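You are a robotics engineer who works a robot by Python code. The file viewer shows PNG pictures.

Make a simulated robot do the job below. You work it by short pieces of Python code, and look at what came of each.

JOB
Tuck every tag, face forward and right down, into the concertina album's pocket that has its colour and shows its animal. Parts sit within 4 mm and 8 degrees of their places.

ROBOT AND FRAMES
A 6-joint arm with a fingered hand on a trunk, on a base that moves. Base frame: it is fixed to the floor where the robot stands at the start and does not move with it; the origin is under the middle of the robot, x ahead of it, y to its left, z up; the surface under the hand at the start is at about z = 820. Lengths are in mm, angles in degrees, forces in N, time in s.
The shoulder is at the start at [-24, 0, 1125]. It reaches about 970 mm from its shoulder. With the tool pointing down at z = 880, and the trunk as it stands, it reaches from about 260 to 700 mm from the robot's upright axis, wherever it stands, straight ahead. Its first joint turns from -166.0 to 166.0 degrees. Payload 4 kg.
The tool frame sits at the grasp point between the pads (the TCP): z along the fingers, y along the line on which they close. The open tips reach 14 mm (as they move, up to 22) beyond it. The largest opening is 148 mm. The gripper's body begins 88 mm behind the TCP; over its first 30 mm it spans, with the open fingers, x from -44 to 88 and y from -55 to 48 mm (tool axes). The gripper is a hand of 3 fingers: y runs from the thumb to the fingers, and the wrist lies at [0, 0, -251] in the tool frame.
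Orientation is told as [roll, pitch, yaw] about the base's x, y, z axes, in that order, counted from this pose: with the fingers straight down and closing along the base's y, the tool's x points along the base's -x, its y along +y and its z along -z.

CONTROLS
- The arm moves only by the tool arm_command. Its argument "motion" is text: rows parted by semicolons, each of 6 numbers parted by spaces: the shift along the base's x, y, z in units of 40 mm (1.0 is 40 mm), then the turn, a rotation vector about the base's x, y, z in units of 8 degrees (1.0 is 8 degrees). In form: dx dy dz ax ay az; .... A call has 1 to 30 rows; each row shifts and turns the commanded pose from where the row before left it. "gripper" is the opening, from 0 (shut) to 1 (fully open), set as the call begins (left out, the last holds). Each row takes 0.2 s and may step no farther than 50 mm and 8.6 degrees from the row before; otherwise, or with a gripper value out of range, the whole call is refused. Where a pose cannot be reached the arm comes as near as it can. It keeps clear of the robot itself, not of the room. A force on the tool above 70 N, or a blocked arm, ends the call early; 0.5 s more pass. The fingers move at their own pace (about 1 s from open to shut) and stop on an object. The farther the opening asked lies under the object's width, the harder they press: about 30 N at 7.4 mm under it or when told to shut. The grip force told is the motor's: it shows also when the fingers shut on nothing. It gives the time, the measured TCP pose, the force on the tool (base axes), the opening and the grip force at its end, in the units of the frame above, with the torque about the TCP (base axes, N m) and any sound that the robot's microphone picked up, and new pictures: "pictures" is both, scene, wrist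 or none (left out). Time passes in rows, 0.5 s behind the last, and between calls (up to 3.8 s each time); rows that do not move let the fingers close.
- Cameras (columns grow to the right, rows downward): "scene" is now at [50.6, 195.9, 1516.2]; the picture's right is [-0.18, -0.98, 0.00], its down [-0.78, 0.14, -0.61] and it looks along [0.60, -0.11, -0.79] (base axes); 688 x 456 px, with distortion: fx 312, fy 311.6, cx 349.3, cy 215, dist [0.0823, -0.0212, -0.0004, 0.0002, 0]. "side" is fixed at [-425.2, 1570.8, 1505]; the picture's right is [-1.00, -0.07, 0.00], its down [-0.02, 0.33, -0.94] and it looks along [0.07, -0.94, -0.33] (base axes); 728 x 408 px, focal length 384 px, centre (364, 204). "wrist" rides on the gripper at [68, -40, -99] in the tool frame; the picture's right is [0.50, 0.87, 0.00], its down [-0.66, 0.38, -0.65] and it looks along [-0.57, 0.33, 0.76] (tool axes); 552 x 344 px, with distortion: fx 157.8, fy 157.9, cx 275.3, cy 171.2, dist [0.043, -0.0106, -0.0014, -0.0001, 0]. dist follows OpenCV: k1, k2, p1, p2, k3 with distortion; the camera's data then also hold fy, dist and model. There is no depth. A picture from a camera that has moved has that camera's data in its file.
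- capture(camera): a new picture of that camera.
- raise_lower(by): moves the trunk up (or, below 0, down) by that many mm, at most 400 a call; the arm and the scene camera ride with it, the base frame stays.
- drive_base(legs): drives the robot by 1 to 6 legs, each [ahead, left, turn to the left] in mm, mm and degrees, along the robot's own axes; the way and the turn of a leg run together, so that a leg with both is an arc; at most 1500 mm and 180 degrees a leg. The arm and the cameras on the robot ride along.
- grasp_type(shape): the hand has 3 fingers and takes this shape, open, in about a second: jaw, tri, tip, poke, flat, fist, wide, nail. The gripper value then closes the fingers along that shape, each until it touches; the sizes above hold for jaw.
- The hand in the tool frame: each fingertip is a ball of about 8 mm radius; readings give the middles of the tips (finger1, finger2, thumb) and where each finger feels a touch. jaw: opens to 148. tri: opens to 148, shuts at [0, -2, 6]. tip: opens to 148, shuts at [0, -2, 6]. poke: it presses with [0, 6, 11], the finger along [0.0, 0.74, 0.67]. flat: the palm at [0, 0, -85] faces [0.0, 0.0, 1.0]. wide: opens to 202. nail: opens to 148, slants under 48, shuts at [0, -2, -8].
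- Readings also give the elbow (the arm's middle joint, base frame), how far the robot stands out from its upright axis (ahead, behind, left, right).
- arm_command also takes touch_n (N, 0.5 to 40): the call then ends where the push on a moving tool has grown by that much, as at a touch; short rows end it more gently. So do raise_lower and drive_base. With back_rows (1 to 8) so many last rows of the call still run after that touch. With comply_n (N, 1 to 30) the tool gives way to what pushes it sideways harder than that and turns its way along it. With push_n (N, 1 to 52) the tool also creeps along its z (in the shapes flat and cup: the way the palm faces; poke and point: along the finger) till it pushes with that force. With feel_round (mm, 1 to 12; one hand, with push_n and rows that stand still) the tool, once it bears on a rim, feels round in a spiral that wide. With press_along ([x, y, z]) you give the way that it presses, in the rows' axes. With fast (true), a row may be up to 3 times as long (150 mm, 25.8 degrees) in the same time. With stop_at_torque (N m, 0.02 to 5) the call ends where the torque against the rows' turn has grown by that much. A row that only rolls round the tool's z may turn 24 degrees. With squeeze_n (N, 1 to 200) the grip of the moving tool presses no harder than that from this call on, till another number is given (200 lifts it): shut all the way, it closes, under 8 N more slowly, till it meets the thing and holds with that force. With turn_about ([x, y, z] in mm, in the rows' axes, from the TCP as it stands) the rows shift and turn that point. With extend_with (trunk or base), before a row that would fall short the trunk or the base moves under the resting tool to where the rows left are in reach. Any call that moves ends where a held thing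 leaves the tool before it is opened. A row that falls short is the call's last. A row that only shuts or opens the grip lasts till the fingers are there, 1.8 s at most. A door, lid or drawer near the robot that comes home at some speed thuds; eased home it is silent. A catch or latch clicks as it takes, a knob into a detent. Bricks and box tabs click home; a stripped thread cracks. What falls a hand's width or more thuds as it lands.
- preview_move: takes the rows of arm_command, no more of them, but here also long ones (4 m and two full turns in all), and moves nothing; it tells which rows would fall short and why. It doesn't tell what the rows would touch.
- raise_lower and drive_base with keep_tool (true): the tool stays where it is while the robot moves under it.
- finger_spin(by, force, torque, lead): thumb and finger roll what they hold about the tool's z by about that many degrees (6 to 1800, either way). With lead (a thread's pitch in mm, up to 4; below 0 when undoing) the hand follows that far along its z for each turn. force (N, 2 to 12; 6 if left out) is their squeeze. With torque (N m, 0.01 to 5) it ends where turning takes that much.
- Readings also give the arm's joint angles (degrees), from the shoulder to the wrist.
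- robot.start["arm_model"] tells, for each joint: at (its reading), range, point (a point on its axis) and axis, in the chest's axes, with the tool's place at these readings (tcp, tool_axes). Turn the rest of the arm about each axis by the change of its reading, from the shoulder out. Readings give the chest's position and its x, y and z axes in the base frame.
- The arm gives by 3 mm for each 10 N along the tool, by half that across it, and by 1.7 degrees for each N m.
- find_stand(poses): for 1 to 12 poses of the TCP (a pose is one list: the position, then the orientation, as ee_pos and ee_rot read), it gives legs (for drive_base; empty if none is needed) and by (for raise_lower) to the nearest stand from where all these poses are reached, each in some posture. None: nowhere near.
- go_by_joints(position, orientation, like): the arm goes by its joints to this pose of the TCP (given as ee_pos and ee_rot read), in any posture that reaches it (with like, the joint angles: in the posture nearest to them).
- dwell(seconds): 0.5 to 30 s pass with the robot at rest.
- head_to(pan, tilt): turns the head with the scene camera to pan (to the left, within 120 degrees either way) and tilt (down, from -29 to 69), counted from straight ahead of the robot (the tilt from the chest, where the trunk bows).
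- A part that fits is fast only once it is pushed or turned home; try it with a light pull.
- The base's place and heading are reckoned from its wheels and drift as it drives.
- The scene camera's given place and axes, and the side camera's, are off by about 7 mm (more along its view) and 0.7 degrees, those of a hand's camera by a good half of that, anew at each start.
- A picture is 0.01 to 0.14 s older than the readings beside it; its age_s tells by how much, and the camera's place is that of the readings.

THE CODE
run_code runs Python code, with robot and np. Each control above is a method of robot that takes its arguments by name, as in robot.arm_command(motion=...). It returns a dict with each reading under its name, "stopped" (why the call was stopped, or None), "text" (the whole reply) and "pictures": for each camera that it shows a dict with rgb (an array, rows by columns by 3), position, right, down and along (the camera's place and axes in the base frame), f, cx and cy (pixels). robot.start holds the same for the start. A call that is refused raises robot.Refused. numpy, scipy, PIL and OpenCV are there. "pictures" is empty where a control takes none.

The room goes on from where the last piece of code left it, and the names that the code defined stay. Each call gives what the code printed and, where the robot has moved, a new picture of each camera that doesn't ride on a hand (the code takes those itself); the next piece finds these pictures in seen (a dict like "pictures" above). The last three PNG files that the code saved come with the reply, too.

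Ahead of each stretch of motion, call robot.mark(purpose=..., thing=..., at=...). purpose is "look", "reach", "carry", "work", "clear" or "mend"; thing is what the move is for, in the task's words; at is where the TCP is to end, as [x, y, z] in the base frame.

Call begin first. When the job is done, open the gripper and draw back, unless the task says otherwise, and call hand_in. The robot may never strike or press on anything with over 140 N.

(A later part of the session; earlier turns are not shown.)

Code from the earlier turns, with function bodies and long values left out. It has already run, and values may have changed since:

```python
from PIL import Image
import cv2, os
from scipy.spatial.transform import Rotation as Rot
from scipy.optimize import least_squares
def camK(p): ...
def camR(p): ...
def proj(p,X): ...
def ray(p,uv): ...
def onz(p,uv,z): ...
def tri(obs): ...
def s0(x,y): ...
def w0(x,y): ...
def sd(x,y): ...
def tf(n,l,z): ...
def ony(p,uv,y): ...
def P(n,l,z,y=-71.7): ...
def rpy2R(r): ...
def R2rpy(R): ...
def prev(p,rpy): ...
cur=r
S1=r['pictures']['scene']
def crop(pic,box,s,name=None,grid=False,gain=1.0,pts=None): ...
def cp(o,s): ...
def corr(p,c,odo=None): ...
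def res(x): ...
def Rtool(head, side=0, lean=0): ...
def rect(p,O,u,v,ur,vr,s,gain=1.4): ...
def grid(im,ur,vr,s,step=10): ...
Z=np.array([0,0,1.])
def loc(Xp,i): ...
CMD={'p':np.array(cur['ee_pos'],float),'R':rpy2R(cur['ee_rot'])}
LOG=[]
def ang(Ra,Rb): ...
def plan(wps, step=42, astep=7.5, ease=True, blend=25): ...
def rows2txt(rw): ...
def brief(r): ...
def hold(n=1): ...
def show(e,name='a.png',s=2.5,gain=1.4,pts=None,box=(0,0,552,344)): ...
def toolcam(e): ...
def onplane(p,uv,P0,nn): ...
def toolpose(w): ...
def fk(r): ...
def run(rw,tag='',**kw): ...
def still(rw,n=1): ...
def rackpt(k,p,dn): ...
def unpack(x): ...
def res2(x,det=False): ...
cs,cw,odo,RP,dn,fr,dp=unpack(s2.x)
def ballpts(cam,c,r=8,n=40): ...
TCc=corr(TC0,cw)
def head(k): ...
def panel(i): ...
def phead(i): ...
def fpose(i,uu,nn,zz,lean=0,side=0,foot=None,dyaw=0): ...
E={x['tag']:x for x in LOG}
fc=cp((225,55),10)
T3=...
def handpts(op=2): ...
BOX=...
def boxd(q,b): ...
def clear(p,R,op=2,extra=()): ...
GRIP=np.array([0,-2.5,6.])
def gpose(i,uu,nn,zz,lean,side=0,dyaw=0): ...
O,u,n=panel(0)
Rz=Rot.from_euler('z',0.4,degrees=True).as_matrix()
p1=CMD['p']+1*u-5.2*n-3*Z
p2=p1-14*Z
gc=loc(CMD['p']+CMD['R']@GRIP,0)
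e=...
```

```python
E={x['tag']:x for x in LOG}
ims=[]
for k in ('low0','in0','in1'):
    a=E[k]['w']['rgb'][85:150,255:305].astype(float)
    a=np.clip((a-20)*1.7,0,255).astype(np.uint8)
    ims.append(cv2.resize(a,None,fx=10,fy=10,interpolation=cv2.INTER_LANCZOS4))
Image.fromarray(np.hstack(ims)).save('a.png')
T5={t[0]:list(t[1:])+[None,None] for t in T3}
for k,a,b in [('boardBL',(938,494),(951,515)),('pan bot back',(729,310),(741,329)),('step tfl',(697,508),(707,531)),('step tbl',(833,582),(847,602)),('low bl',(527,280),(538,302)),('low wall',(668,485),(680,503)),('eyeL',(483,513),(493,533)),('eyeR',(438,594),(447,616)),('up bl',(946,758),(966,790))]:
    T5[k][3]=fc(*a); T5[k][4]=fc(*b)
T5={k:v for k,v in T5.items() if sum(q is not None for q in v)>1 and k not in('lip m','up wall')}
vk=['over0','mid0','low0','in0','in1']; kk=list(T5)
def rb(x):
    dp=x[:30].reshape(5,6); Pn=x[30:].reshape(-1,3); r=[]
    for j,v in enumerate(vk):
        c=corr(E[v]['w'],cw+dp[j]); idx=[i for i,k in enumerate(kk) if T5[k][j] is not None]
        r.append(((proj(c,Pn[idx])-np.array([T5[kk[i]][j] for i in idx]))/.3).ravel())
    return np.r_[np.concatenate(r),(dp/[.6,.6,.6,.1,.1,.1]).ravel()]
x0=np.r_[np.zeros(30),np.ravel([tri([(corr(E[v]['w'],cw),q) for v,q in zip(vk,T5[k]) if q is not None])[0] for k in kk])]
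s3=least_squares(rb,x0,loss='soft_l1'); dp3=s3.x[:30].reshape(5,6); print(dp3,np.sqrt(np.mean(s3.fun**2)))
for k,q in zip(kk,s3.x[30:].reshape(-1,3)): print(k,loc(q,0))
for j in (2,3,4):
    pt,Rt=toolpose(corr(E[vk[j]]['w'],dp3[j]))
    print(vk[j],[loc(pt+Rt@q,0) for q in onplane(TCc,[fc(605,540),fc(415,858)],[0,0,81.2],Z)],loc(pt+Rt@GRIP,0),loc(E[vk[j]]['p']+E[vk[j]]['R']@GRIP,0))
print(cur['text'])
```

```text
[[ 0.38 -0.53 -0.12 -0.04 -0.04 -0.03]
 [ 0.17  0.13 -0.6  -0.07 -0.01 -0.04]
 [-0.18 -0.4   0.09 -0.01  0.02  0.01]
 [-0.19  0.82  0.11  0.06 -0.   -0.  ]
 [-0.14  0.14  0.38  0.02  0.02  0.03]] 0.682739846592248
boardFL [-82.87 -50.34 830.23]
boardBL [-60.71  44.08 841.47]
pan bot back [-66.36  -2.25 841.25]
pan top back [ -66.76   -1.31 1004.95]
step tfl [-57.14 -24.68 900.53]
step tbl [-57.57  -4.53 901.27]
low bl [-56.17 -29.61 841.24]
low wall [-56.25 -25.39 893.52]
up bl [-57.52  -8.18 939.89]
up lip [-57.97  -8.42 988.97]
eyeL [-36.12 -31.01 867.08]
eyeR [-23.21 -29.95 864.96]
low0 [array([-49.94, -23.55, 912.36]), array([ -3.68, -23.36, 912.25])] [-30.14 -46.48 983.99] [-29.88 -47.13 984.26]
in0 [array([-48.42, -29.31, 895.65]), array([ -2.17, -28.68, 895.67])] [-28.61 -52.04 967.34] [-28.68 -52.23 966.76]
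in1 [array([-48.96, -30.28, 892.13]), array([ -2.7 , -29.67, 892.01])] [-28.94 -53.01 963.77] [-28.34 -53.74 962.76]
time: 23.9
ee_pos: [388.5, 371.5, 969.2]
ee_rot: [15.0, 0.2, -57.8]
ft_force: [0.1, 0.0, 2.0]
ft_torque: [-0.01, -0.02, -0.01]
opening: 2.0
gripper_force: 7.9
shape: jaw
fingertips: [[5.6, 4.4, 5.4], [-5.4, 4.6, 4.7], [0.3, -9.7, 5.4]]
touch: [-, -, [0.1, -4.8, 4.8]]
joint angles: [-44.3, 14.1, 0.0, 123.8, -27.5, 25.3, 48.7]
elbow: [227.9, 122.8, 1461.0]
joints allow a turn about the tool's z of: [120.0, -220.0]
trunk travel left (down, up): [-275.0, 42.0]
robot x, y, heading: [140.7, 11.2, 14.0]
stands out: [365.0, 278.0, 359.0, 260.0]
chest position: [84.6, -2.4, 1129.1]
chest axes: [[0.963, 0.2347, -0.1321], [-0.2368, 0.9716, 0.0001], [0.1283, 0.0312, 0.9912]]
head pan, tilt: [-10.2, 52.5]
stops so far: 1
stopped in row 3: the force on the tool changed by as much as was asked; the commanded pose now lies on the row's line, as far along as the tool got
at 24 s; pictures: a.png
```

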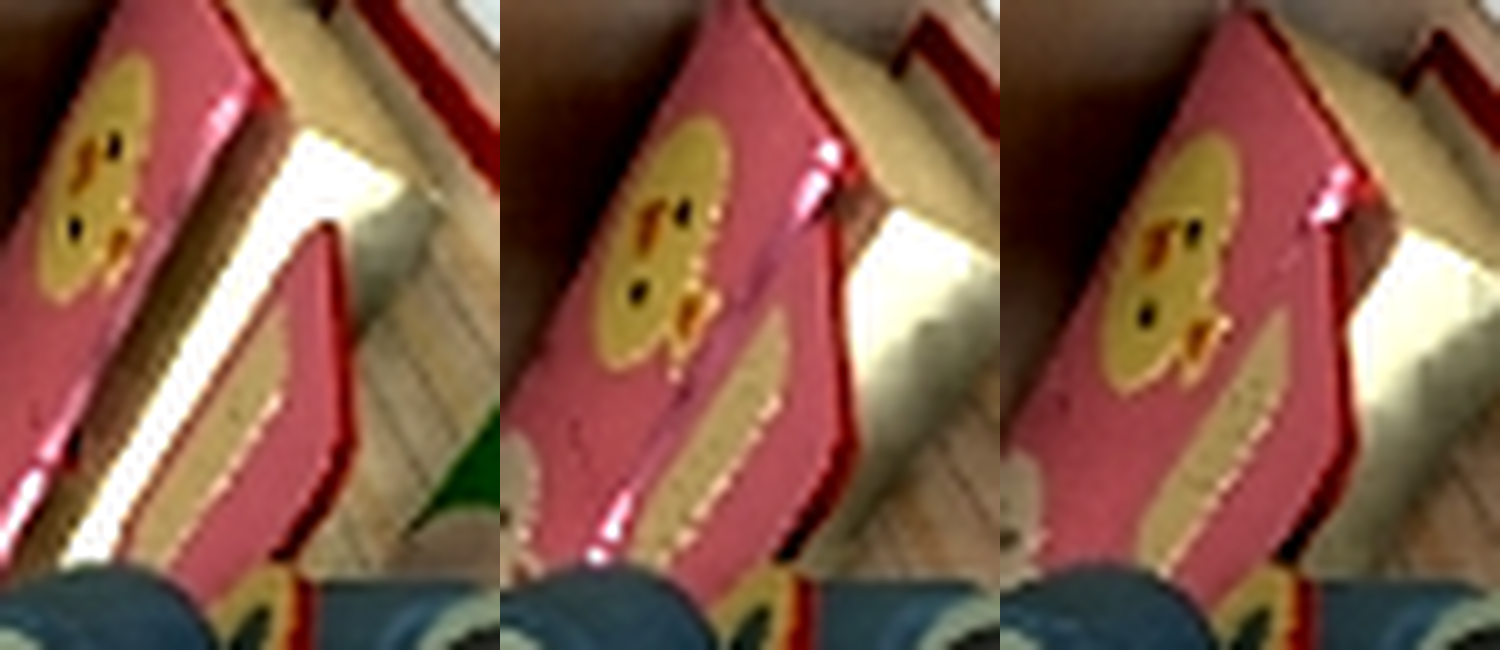

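```python
robot.mark(purpose='carry',thing='pink chick tag',at=list(gpose(0,-29,-34,950,20)[0]))
O,u,n=panel(0); p0=CMD['p'].copy(); R_=CMD['R'].copy()
e=run([(p0+2.5*Z+1*n,R_),(p0+2.5*Z+5.5*n,R_),(p0-1*Z+6*n,R_),(p0-4.5*Z+7*n,R_)],'in2',touch_n=3)
print(loc(e['p']+e['R']@GRIP,0),loc(e['cp']+e['cR']@GRIP,0))
crop(e['w'],(225,55,345,175),10,'b.png',gain=1.3)
```

```text
t 25.1 pos [395.8, 375.4, 962.3] err [ 1.4  0.2 -2.4] [0. 0. 0.] F [-0.1, 0.5, 0.2] open 2.0 gf 8.2  
   > touch: [-, -, [0.3, -3.9, 6.3]]
   > joints allow a turn about the tool's z of: [120.0, -220.0]
   cam-derived err [ 1.3  1.7 -1. ] [ 0.02 -0.1   0.09]
[-27.8  -45.48 955.86] [-29.1  -44.77 957.27]
at 25 s; pictures: scene, side, b.png
```

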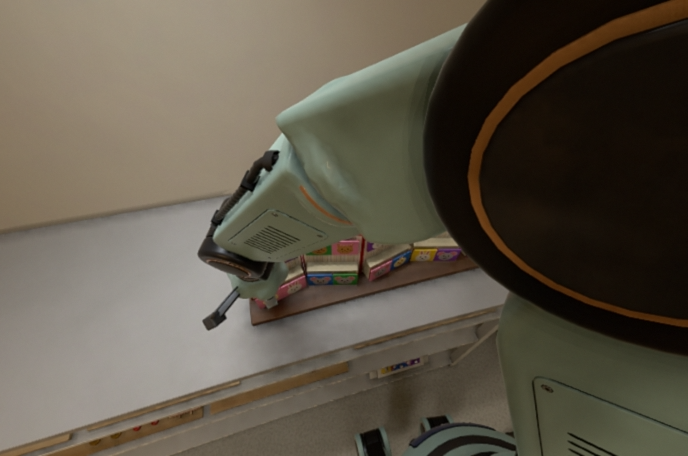

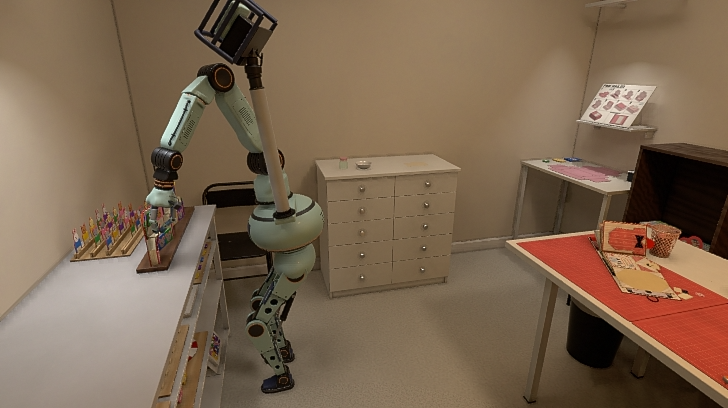

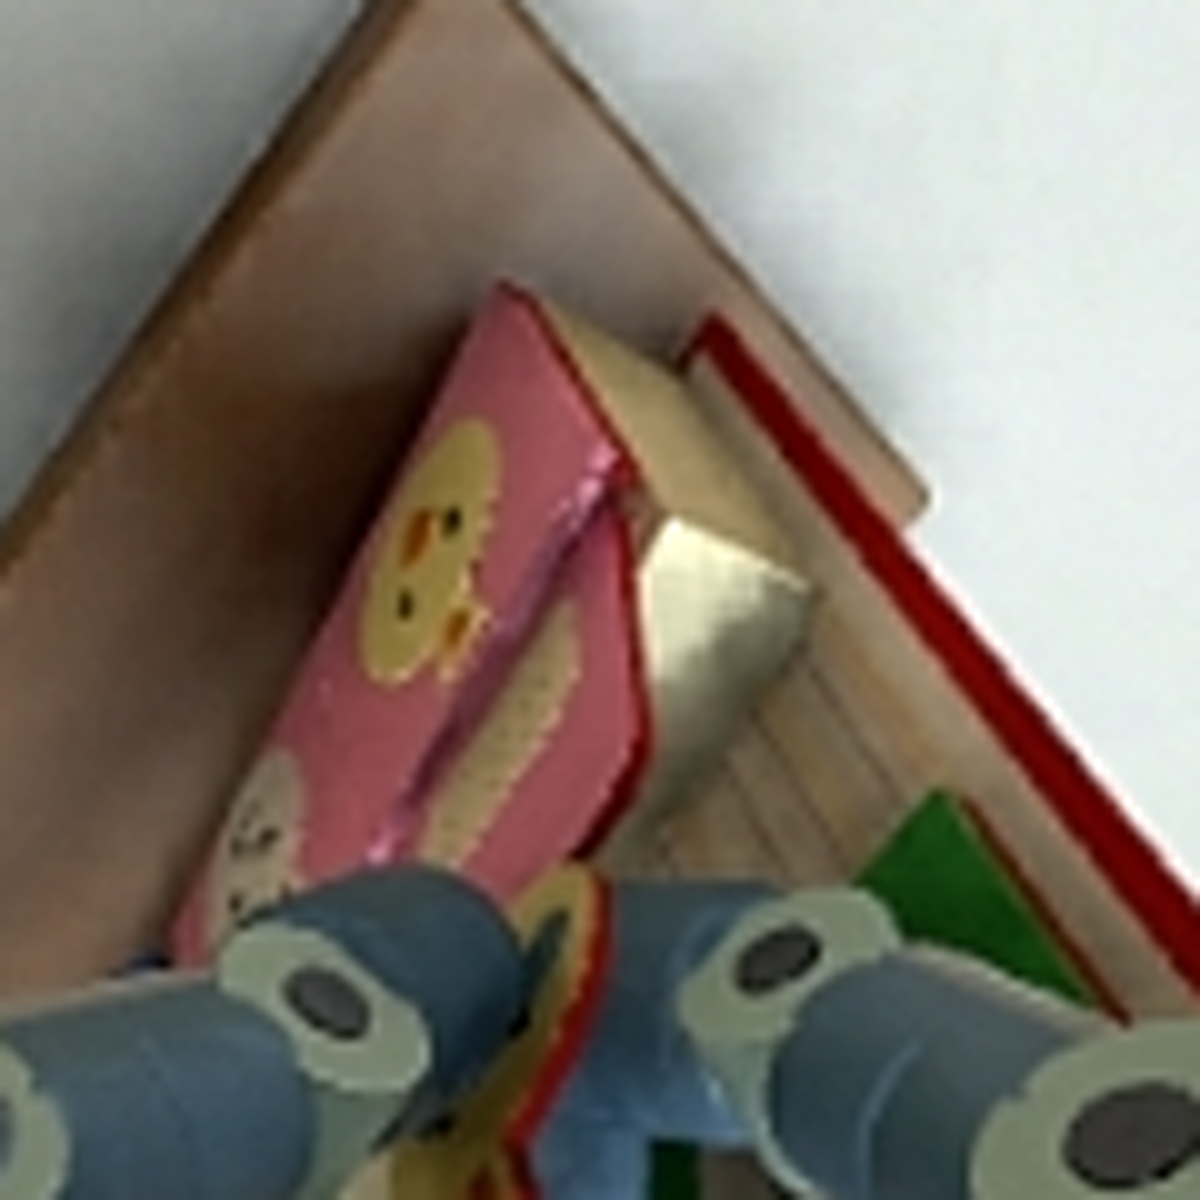

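```python
gc=loc(CMD['p']+CMD['R']@GRIP,0); print(gc)
e=run([gpose(0,gc[0],gc[1]+4,gc[2]-2,15.5,dyaw=.4),gpose(0,gc[0],gc[1]+7.5,gc[2]-5.5,17,dyaw=.4),gpose(0,gc[0],gc[1]+10,gc[2]-10,18.5,dyaw=.4),gpose(0,gc[0],gc[1]+11.5,gc[2]-15,20,dyaw=.4)],'in3',touch_n=3.5)
print(loc(e['p']+e['R']@GRIP,0),loc(e['cp']+e['cR']@GRIP,0),cur['fingertips'],clear(e['cp'],e['cR']))
crop(e['w'],(225,55,375,205),8,'b.png',gain=1.3)
```

```text
[-28.34 -46.74 958.26]
t 26.6 pos [403.7, 381.7, 953.1] err [-0.   0.7  3.3] [-0.8  1.3 -0. ] F [2.0, 0.4, -2.6] open 2.3 gf 8.8 STOP stopped in row 4: the force on the tool changed by as much as was asked; the commanded pose now lies on the row's line, as far along as the tool got
   > touch: [-, -, [0.0, -1.9, 7.2]]
   > joints allow a turn about the tool's z of: [110.0, -230.0]
   > stopped in row 4: the force on the tool changed by as much as was asked; the commanded pose now lies on the row's line, as far along as the tool got
   cam-derived err [-0.5  0.1  1.4] [ 0.04 -0.09  0.03]
[-28.96 -35.05 946.62] [-29.28 -35.43 948.  ] [[6.7, 4.9, 5.5], [-5.8, 5.3, 5.4], [0.4, -9.0, 5.1]] 6.0
at 27 s; pictures: scene, side, b.png
```

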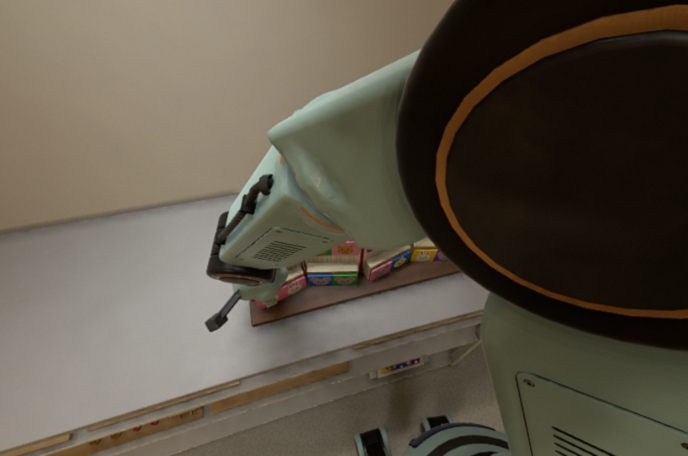

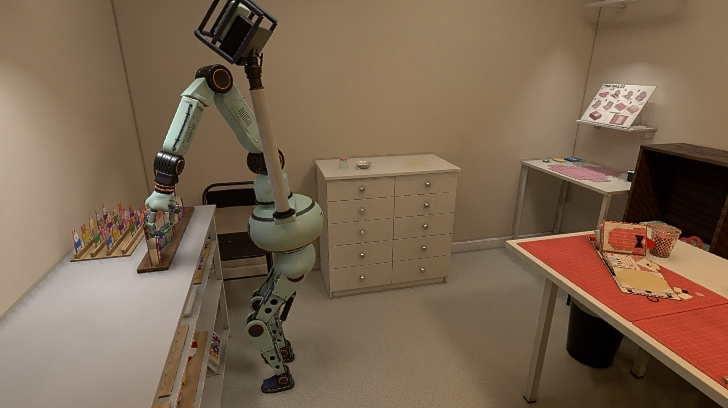

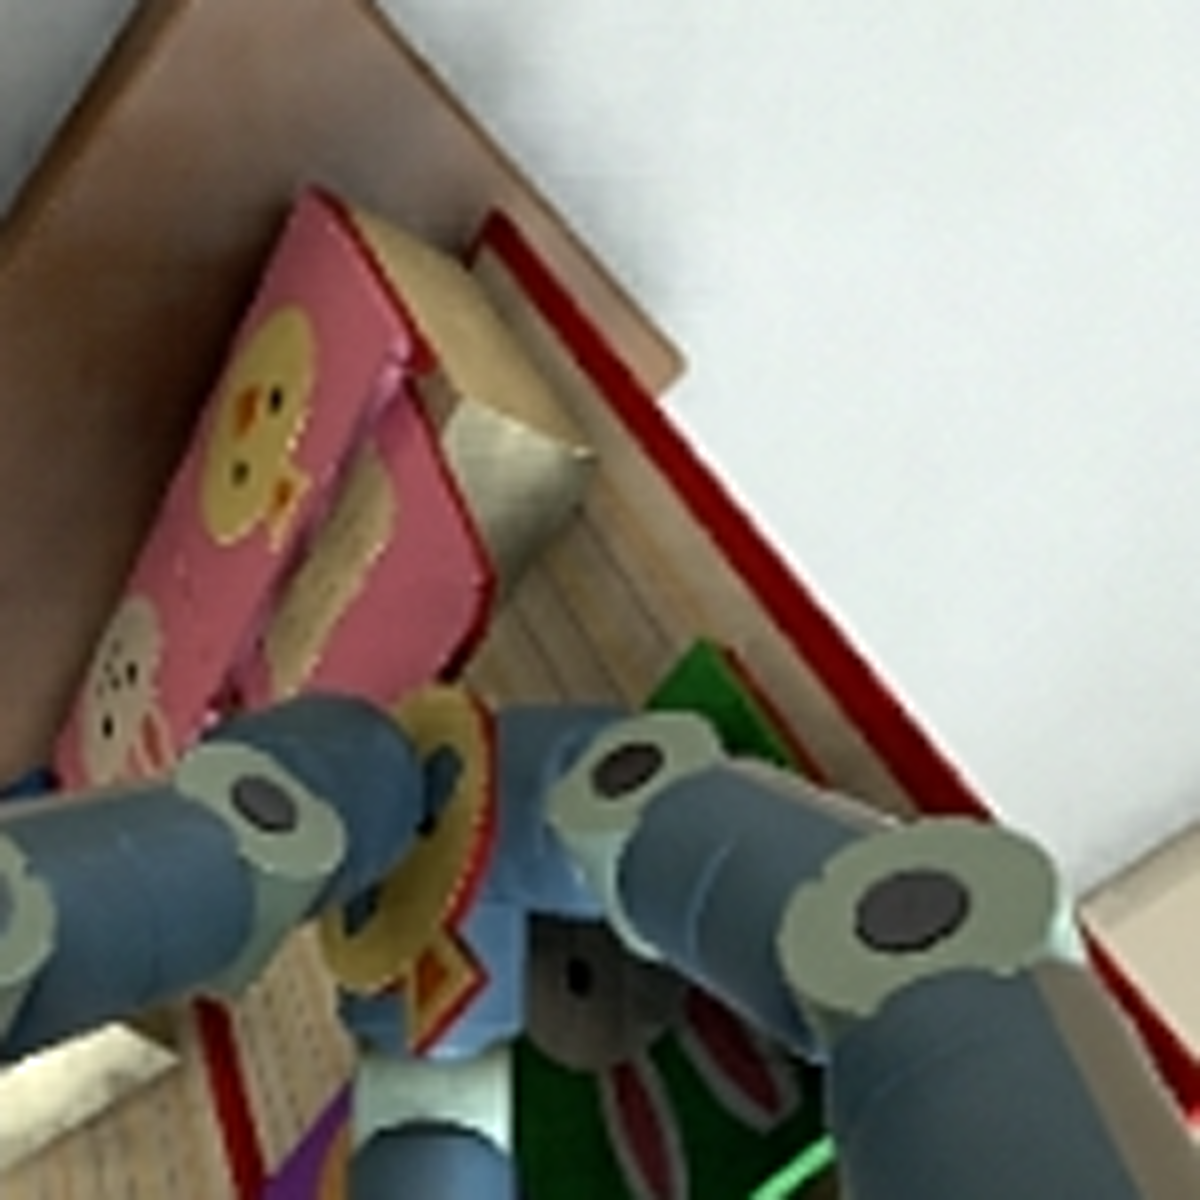

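```python
robot.mark(purpose='clear',thing='pink chick tag',at=list(CMD['p']))
e=run(hold(2),'rel0',gripper=15/148)
print(loc(e['p']+e['R']@GRIP,0),loc(e['cp']+e['cR']@GRIP,0),cur['fingertips'],clear(e['cp'],e['cR'],15))
crop(e['w'],(225,55,375,205),8,'b.png',gain=1.3)
```

```text
t 27.7 pos [402.7, 380.9, 953.8] err [-1.  -0.8  0.7] [ 0.1  0.1 -0. ] F [0.0, -0.3, 0.8] open 15.9 gf 0.2  
   > mean force: [0.72, 0.19, -0.54]
   > joints allow a turn about the tool's z of: [110.0, -230.0]
   cam-derived err [-1.8 -1.2  1.9] [-0.03 -0.19  0.03]
[-28.82 -36.33 947.32] [-28.88 -37.26 948.5 ] [[14.0, 7.7, 6.0], [-14.0, 7.1, 6.3], [0.2, -15.0, 6.1]] 4.7
at 28 s; pictures: scene, side, b.png
```

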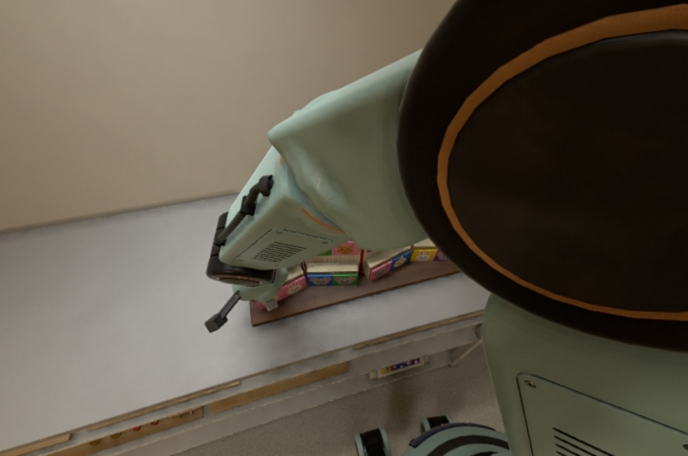

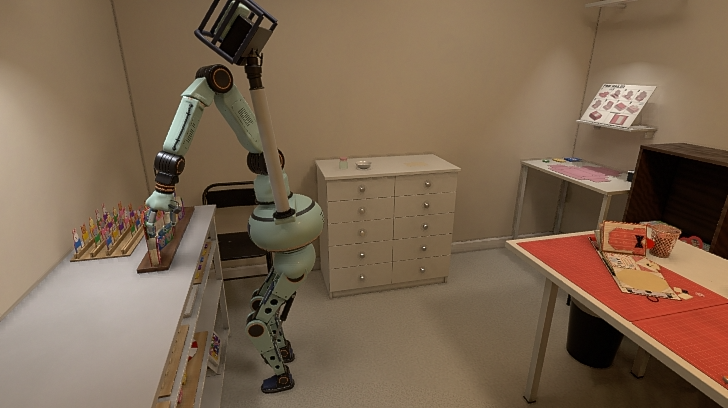

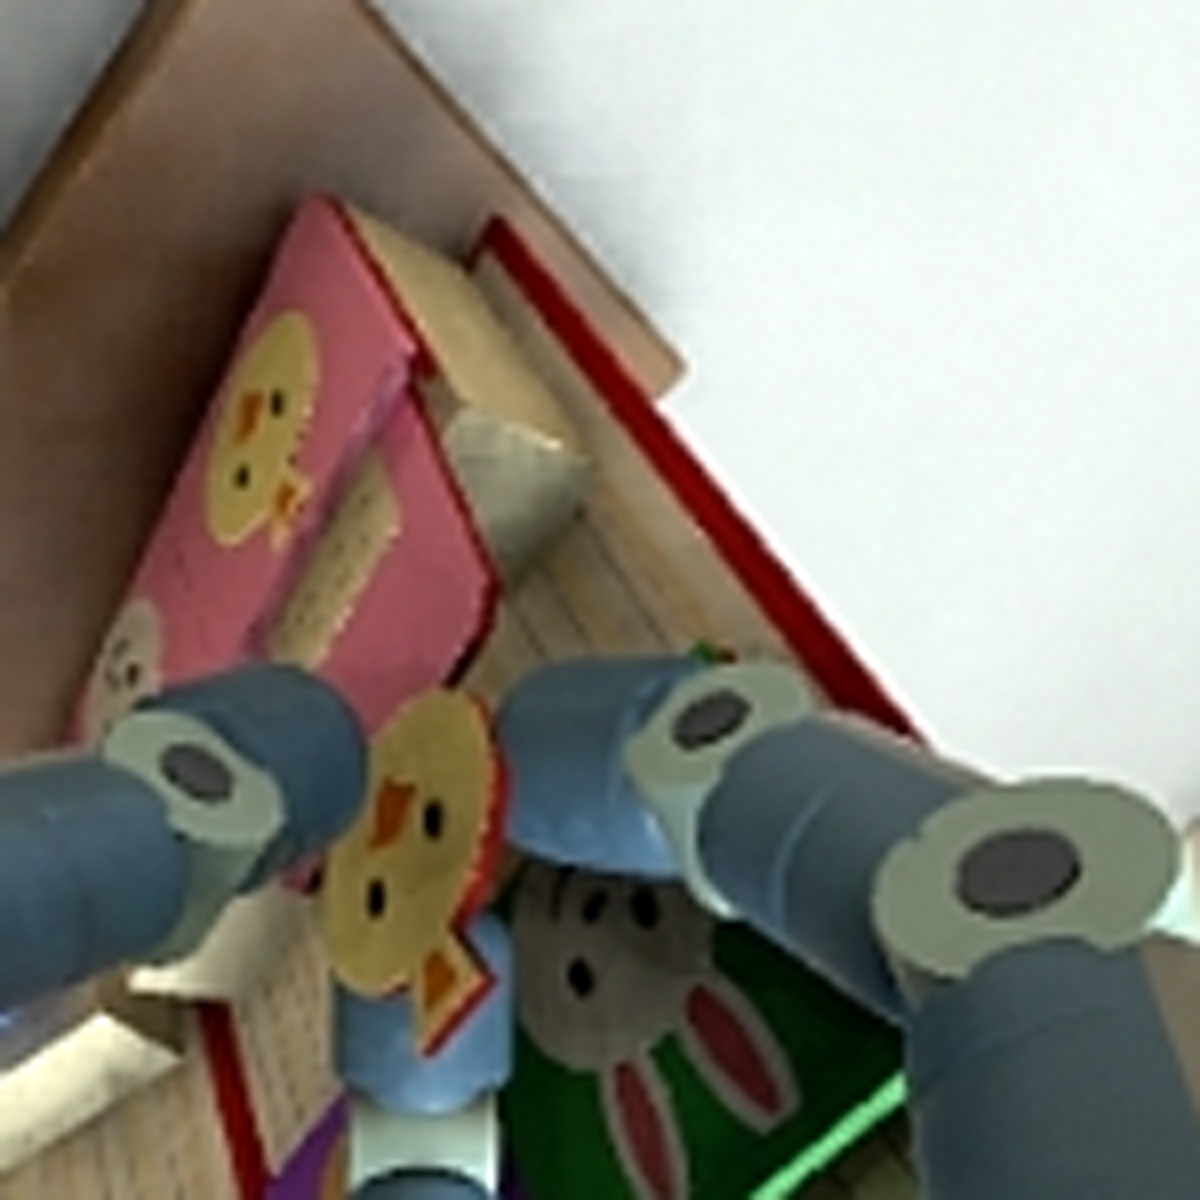

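```python
f8=cp((225,55),8); c=corr(e['w'],cw); O,u,n=panel(0)
for nm,q,uu in [('eyeL',(433,820),-35.6),('eyeR',(376,900),-23.4),('shoulder',(484,582),-53.5),('edge at lip',(408,392),-53.5),('label tl',(401,528),-46),('pocket eyeL',(277,404),-36.1),('pocket eyeR',(242,477),-23.6),('step tfl',(466,407),-57.1)]:
    print(nm,loc(onplane(c,[f8(*q)],O+uu*u,u)[0],0))
def flow(a,b,pts,win=15):
    ga=cv2.cvtColor(a['rgb'],cv2.COLOR_RGB2GRAY); gb=cv2.cvtColor(b['rgb'],cv2.COLOR_RGB2GRAY)
    ga=np.clip(ga*(gb[330:440,20:250].mean()/ga[330:440,20:250].mean()),0,255).astype(np.uint8) if ga.shape[0]>400 else ga
    pts=np.array(pts,np.float32); q,st,er=cv2.calcOpticalFlowPyrLK(ga,gb,pts.reshape(-1,1,2),None,winSize=(win,win),maxLevel=1); return (q.reshape(-1,2)-pts)
pts=[(253,323),(318,279),(343,279),(375,268),(398,260),(238,382),(203,410),(372,375),(70,438)]
for k in ('low0','in1','in2','in3','rel0'):
    x=[y for y in LOG if y['tag']==k][0]; print(k,flow(S1,x['s'],pts).ravel().round(1),x['s']['position'])
```

```text
eyeL [-35.6  -36.94 952.07]
eyeR [-23.4  -36.43 951.72]
shoulder [-53.5  -36.42 935.92]
edge at lip [-53.5  -31.3  893.32]
label tl [-46.   -34.48 913.66]
pocket eyeL [-36.1  -34.2  867.09]
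pocket eyeR [-23.6  -33.32 865.49]
step tfl [-57.1  -27.59 900.58]
low0 [-0.8  0.2  0.2 -0.   0.2 -0.   0.  -0.   0.   0.   0.  -0.1 -0.1  0.1 -0.  -0.1  0.  -0. ] [ 141.5  213.1 1516.2]
in1 [-0.6  0.2  0.1 -0.  -0.1 -0.1  0.1 -0.1 -0.1  0.1 -0.  -0.1 -0.1  0.  -0.1 -0.1  0.  -0.1] [ 141.2  213.  1516.2]
in2 [-0.8  0.2  0.2 -0.   0.1 -0.   0.  -0.   0.1  0.   0.  -0.1 -0.1  0.1 -0.1  0.   0.   0. ] [ 141.5  213.1 1516.2]
in3 [-1.2  1.   0.2  0.7  0.3  0.6  0.3  0.4  0.3  0.4 -0.1  0.  -0.1  0.  -0.1 -0.  -0.   0.1] [ 141.7  213.3 1516.2]
rel0 [ 0.6  6.2  0.2  0.6  0.3  0.6  0.3  0.3  0.2  0.4  0.  -0.1 -0.1  0.  -0.1 -0.  -0.   0. ] [ 141.5  213.1 1516.2]
at 28 s; pictures: none, as the robot has not moved
```

```python
c=corr(e['w'],cw)
for nm,q,zz in [('boardBL',(688,370),841.5),('pan bot back',(499,214),841.3),('step tfl',(466,407),900.5),('up bl',(703,640),939.9),('low bl',(312,195),841.2)]:
    print(nm,loc(onz(c,[f8(*q)],zz)[0],0))
gc=loc(CMD['p']+CMD['R']@GRIP,0); print(gc)
for le in (19,24,27):
    print(le,[clear(*gpose(0,gc[0],gc[1]-1.5+3,gc[2]+2,le),op=o) for o in (15,22)])
robot.mark(purpose='clear',thing='pink chick tag',at=list(gpose(0,gc[0],gc[1],gc[2]+2,25)[0]))
e=run(still([gpose(0,gc[0],gc[1],gc[2]+1,22,dyaw=.4),gpose(0,gc[0],gc[1]+.5,gc[2]+2,25,dyaw=.4)]),'rel1',gripper=22/148)
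print(loc(e['p']+e['R']@GRIP,0),loc(e['cp']+e['cR']@GRIP,0),cur['fingertips'])
crop(e['w'],(225,55,375,205),8,'b.png',gain=1.3)
```

```text
boardBL [-61.11  41.18 841.5 ]
pan bot back [-66.46  -4.94 841.3 ]
step tfl [-57.08 -27.55 900.5 ]
up bl [-58.14 -11.55 939.9 ]
low bl [-56.04 -32.24 841.2 ]
[-28.96 -35.05 946.62]
19 [np.float64(1.3), np.float64(-0.4)]
24 [np.float64(3.0), np.float64(1.4)]
27 [np.float64(4.0), np.float64(2.5)]
t 28.7 pos [403.3, 381.3, 955.1] err [-0.2 -0.3 -0. ] [-0.2 -0.   0.1] F [0.1, -0.2, -0.1] open 22.1 gf 0.0  
   > joints allow a turn about the tool's z of: [80.0, -260.0]
   cam-derived err [-0.9 -0.7  2.5] [-0.24 -0.16 -0.04]
[-28.82 -34.88 948.61] [-28.81 -35.64 951.13] [[15.8, 9.2, 6.0], [-16.3, 9.4, 6.2], [-0.5, -19.2, 5.5]]
at 29 s; pictures: scene, side, b.png
```

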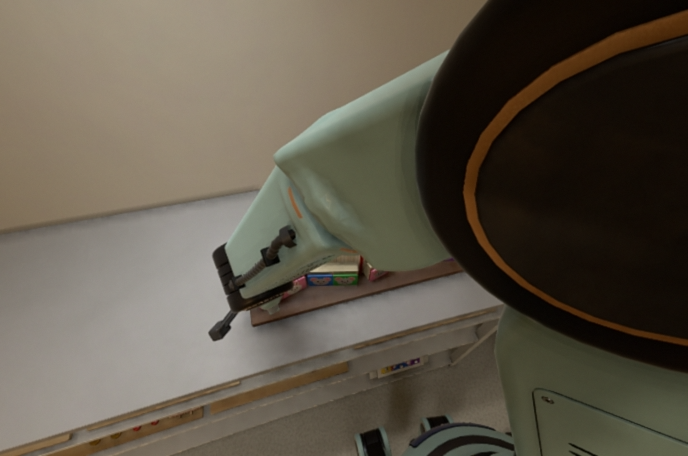

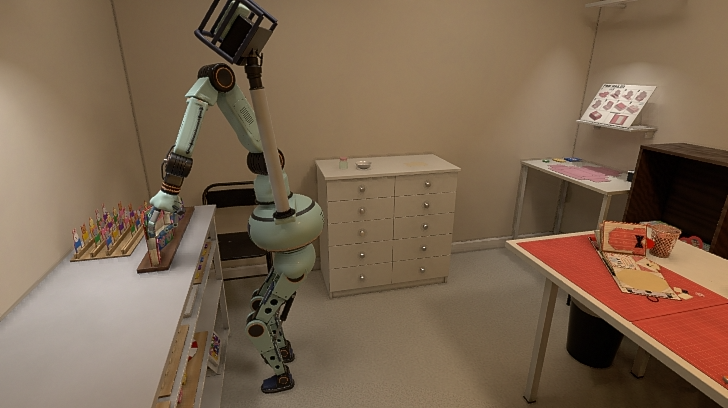

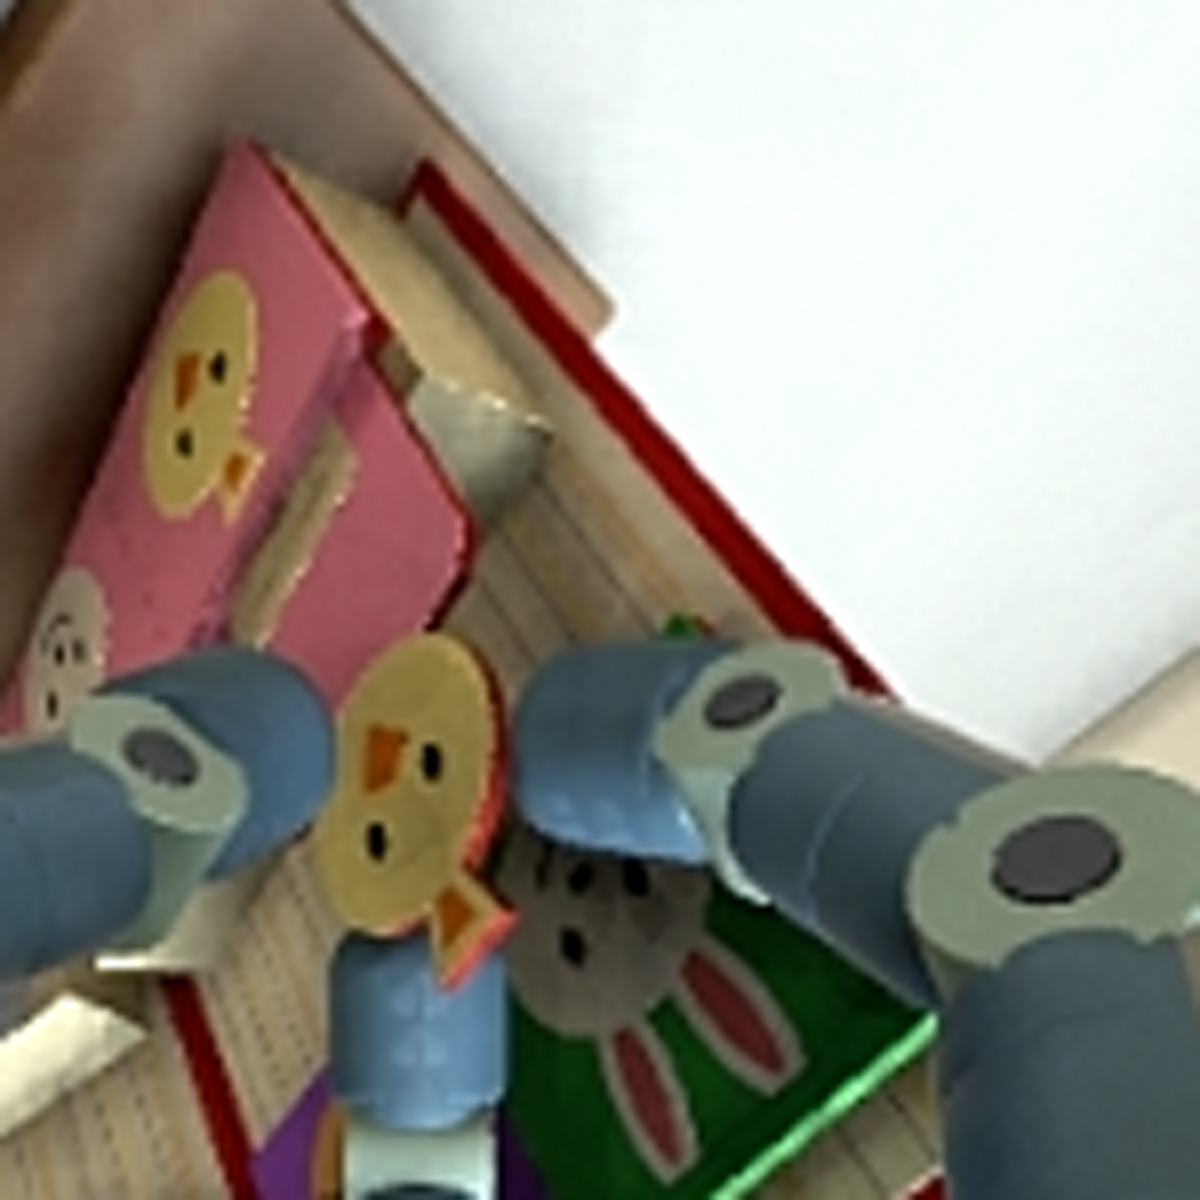

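```python
c=corr(e['w'],cw)
for nm,q,uu in [('eyeL',(431,763),-35.6),('eyeR',(376,843),-23.4),('shoulder',(468,522),-53.5),('edge at lip',(365,358),-53.5),('label tl',(361,462),-46),('pocket eyeL',(219,369),-36.1),('pocket eyeR',(184,444),-23.6),('step tfl',(424,374),-57.1),('up bl',(683,614),-57.5)]:
    print(nm,loc(onplane(c,[f8(*q)],O+uu*u,u)[0],0))
for t in cur['fingertips']: print(loc(e['cp']+e['cR']@np.array(t),0))
print(cur['text'])
w2=robot.capture(camera='wrist')['pictures']['wrist']
crop(w2,(250,80,310,190),11,'a.png',gain=1.5)
```

```text
eyeL [-35.6  -31.57 945.53]
eyeR [-23.4  -31.29 945.49]
shoulder [-53.5  -29.45 926.78]
edge at lip [-53.5  -28.34 892.53]
label tl [-46.   -29.18 903.69]
pocket eyeL [-36.1  -31.91 867.22]
pocket eyeR [-23.6  -31.17 865.63]
step tfl [-57.1  -25.28 900.41]
up bl [-57.5   -7.63 939.66]
[-44.71 -25.13 955.99]
[-12.61 -24.67 956.06]
[-28.18 -50.98 944.52]
time: 28.7
ee_pos: [403.3, 381.3, 955.1]
ee_rot: [24.9, -0.2, -57.7]
ft_force: [0.1, -0.2, -0.1]
ft_torque: [-0.04, 0.0, 0.04]
opening: 22.1
gripper_force: 0.0
shape: jaw
fingertips: [[15.8, 9.2, 6.0], [-16.3, 9.4, 6.2], [-0.5, -19.2, 5.5]]
joint angles: [-45.8, 15.4, 0.0, 128.8, -65.9, 17.9, 87.3]
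elbow: [227.4, 134.9, 1459.5]
joints allow a turn about the tool's z of: [80.0, -260.0]
trunk travel left (down, up): [-275.0, 42.0]
robot x, y, heading: [140.7, 11.2, 14.0]
stands out: [379.0, 278.0, 360.0, 260.0]
chest position: [84.8, -2.3, 1129.1]
chest axes: [[0.963, 0.2347, -0.1322], [-0.2368, 0.9716, 0.0], [0.1285, 0.0313, 0.9912]]
head pan, tilt: [-10.2, 52.5]
stops so far: 1
at 29 s; pictures: a.png
```

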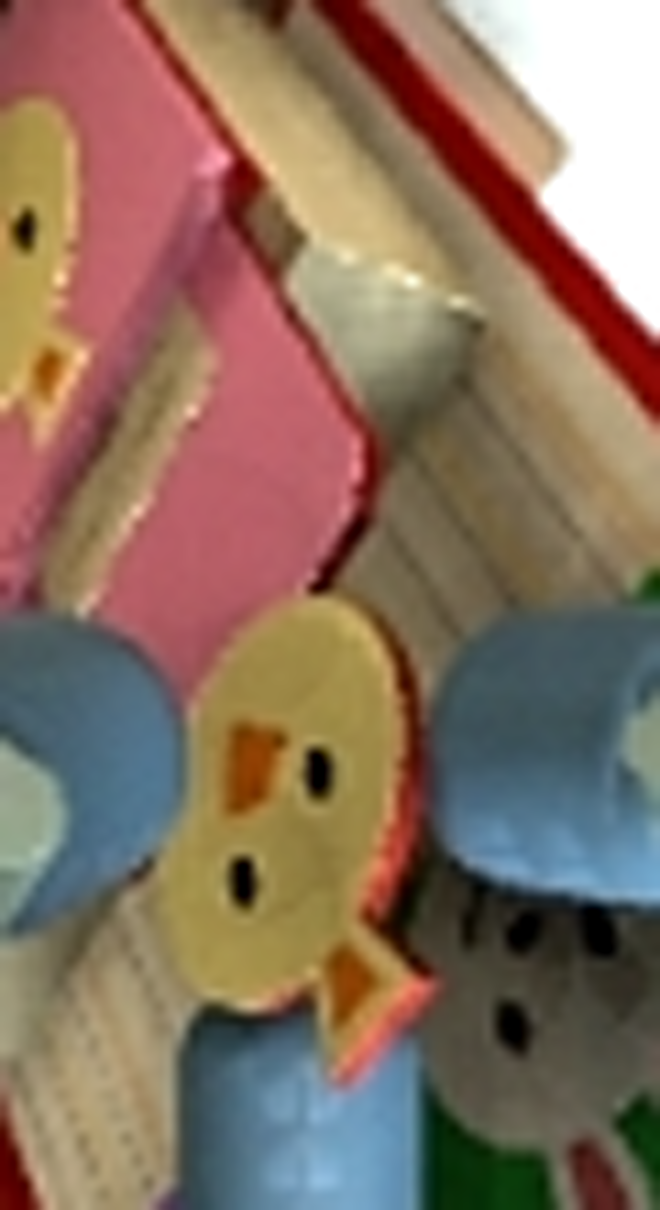

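```python
print(flow(S1,e['s'],pts).ravel().round(1))
gc=loc(CMD['p']+CMD['R']@GRIP,0); print(gc)
robot.mark(purpose='clear',thing='pink chick tag',at=list(gpose(0,gc[0],gc[1],gc[2]+24,25)[0]))
e=run(still([gpose(0,gc[0],gc[1]+.5,gc[2]+8,25,dyaw=.4),gpose(0,gc[0],gc[1],gc[2]+24,25,dyaw=.4)]),'rel2')
crop(e['w'],(225,55,375,205),8,'b.png',gain=1.3)
print(flow(S1,e['s'],pts).ravel().round(1))
```

```text
[-1.2  1.1  0.2  0.6  0.2  0.6 -0.3  0.7 -2.9  6.  -0.  -0.  -0.   0.1 -0.  -0.1 -0.   0. ]
[-28.96 -34.55 948.62]
t 29.6 pos [401.1, 380.6, 980.2] err [-2.4 -1.   1.1] [-0.3 -0.1  0.1] F [0.4, -0.2, -0.6] open 22.1 gf 0.1  
   > joints allow a turn about the tool's z of: [90.0, -250.0]
   cam-derived err [-1.7 -1.7  2.4] [-0.2  -0.19 -0.  ]
[ -1.    1.1   0.3   0.6   0.3   0.6   0.3   0.3 -13.5   7.6   0.1  -0.1  -0.    0.   -0.   -0.1  -0.    0. ]
at 30 s; pictures: scene, side, b.png
```

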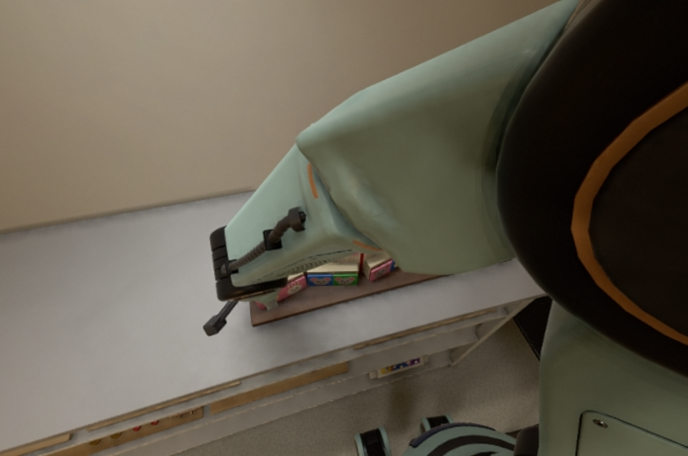

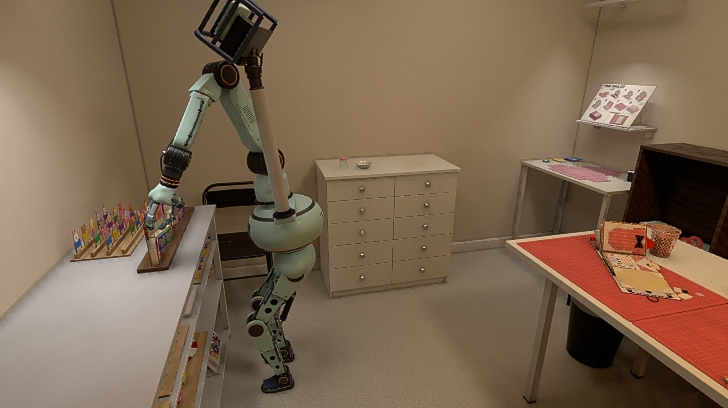

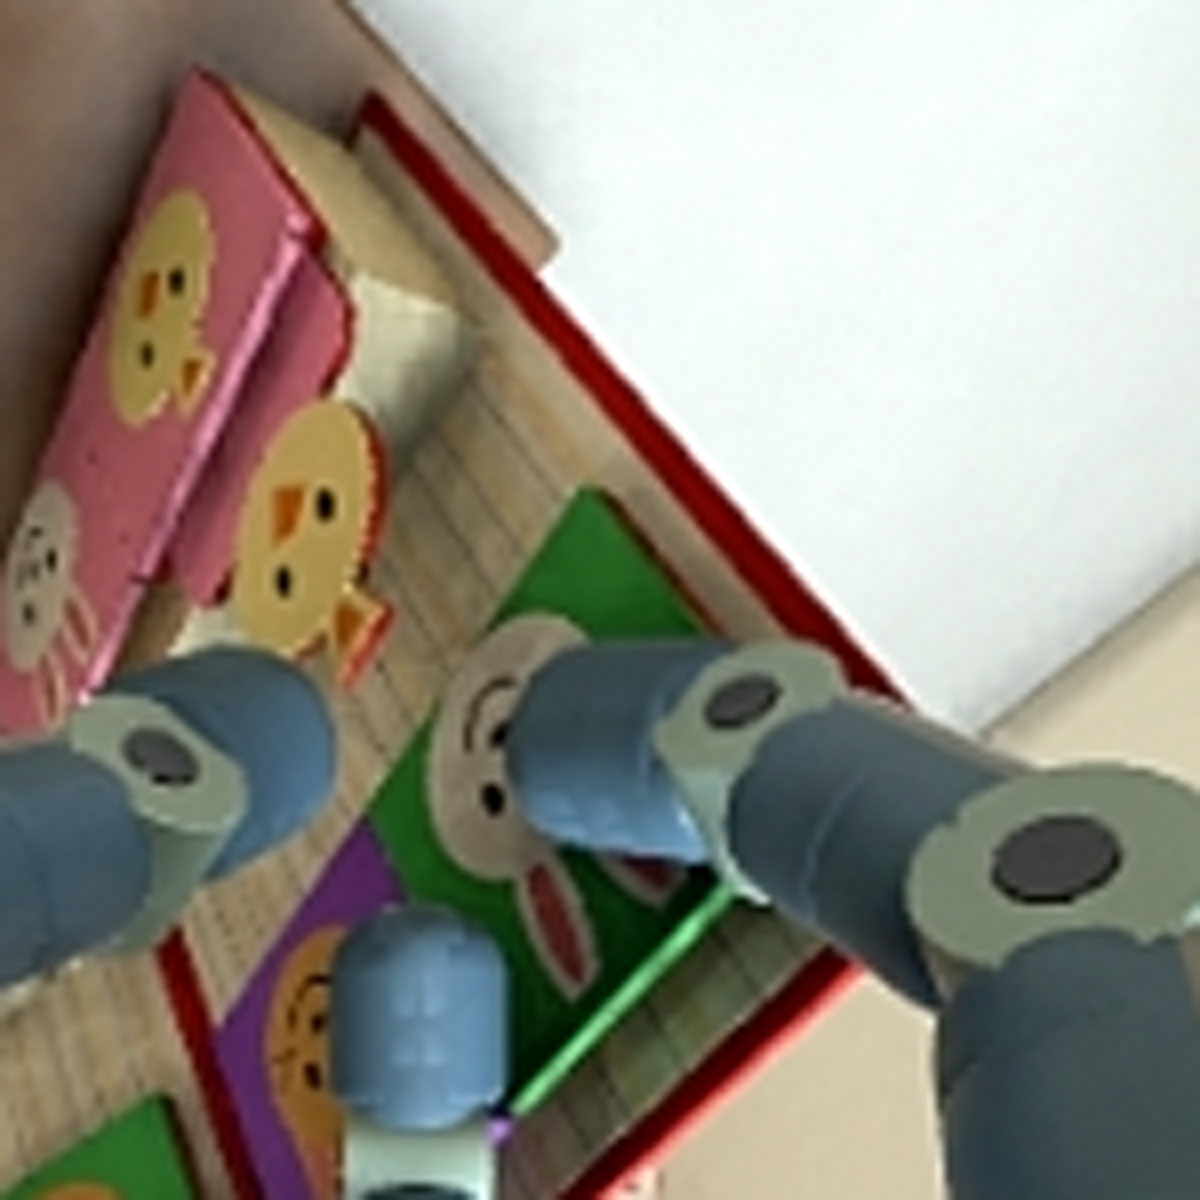

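```python
c=corr(e['w'],cw)
for nm,q,uu in [('eyeL',(326,506),-35.6),('eyeR',(284,581),-23.4),('shoulder',(343,305),-53.5),('edge at lip',(305,250),-53.5),('pocket eyeL',(176,280),-36.1),('pocket eyeR',(146,354),-23.6),('step tfl',(358,273),-57.1),('up bl',(588,486),-57.5),('low bl',(196,66),-56.2),('up lip mid',(510,1120),-1.5)]:
    print(nm,loc(onplane(c,[f8(*q)],O+uu*u,u)[0],0))
print(loc(onplane(c,[f8(326,506)],O-30.5*n,n)[0],0),loc(onplane(c,[f8(284,581)],O-30.5*n,n)[0],0))
ur,vr=(-70,20),(830,960)
Image.fromarray(np.hstack([grid(rect(c,O+nn*n,u,Z,ur,vr,7),ur,vr,7) for nn in (-30,-32.5)])).save('a.png')
```

```text
eyeL [-35.6  -26.76 920.22]
eyeR [-23.4  -26.46 919.68]
shoulder [-53.5  -27.27 902.58]
edge at lip [-53.5  -27.51 888.12]
pocket eyeL [-36.1  -32.4  866.34]
pocket eyeR [-23.6  -31.49 864.62]
step tfl [-57.1  -26.12 900.37]
up bl [-57.5   -8.94 939.57]
low bl [-56.2  -28.97 836.47]
up lip mid [ -1.5   -8.54 992.26]
[-38.19 -30.5  925.83] [-26.74 -30.5  925.75]
at 30 s; pictures: a.png
```

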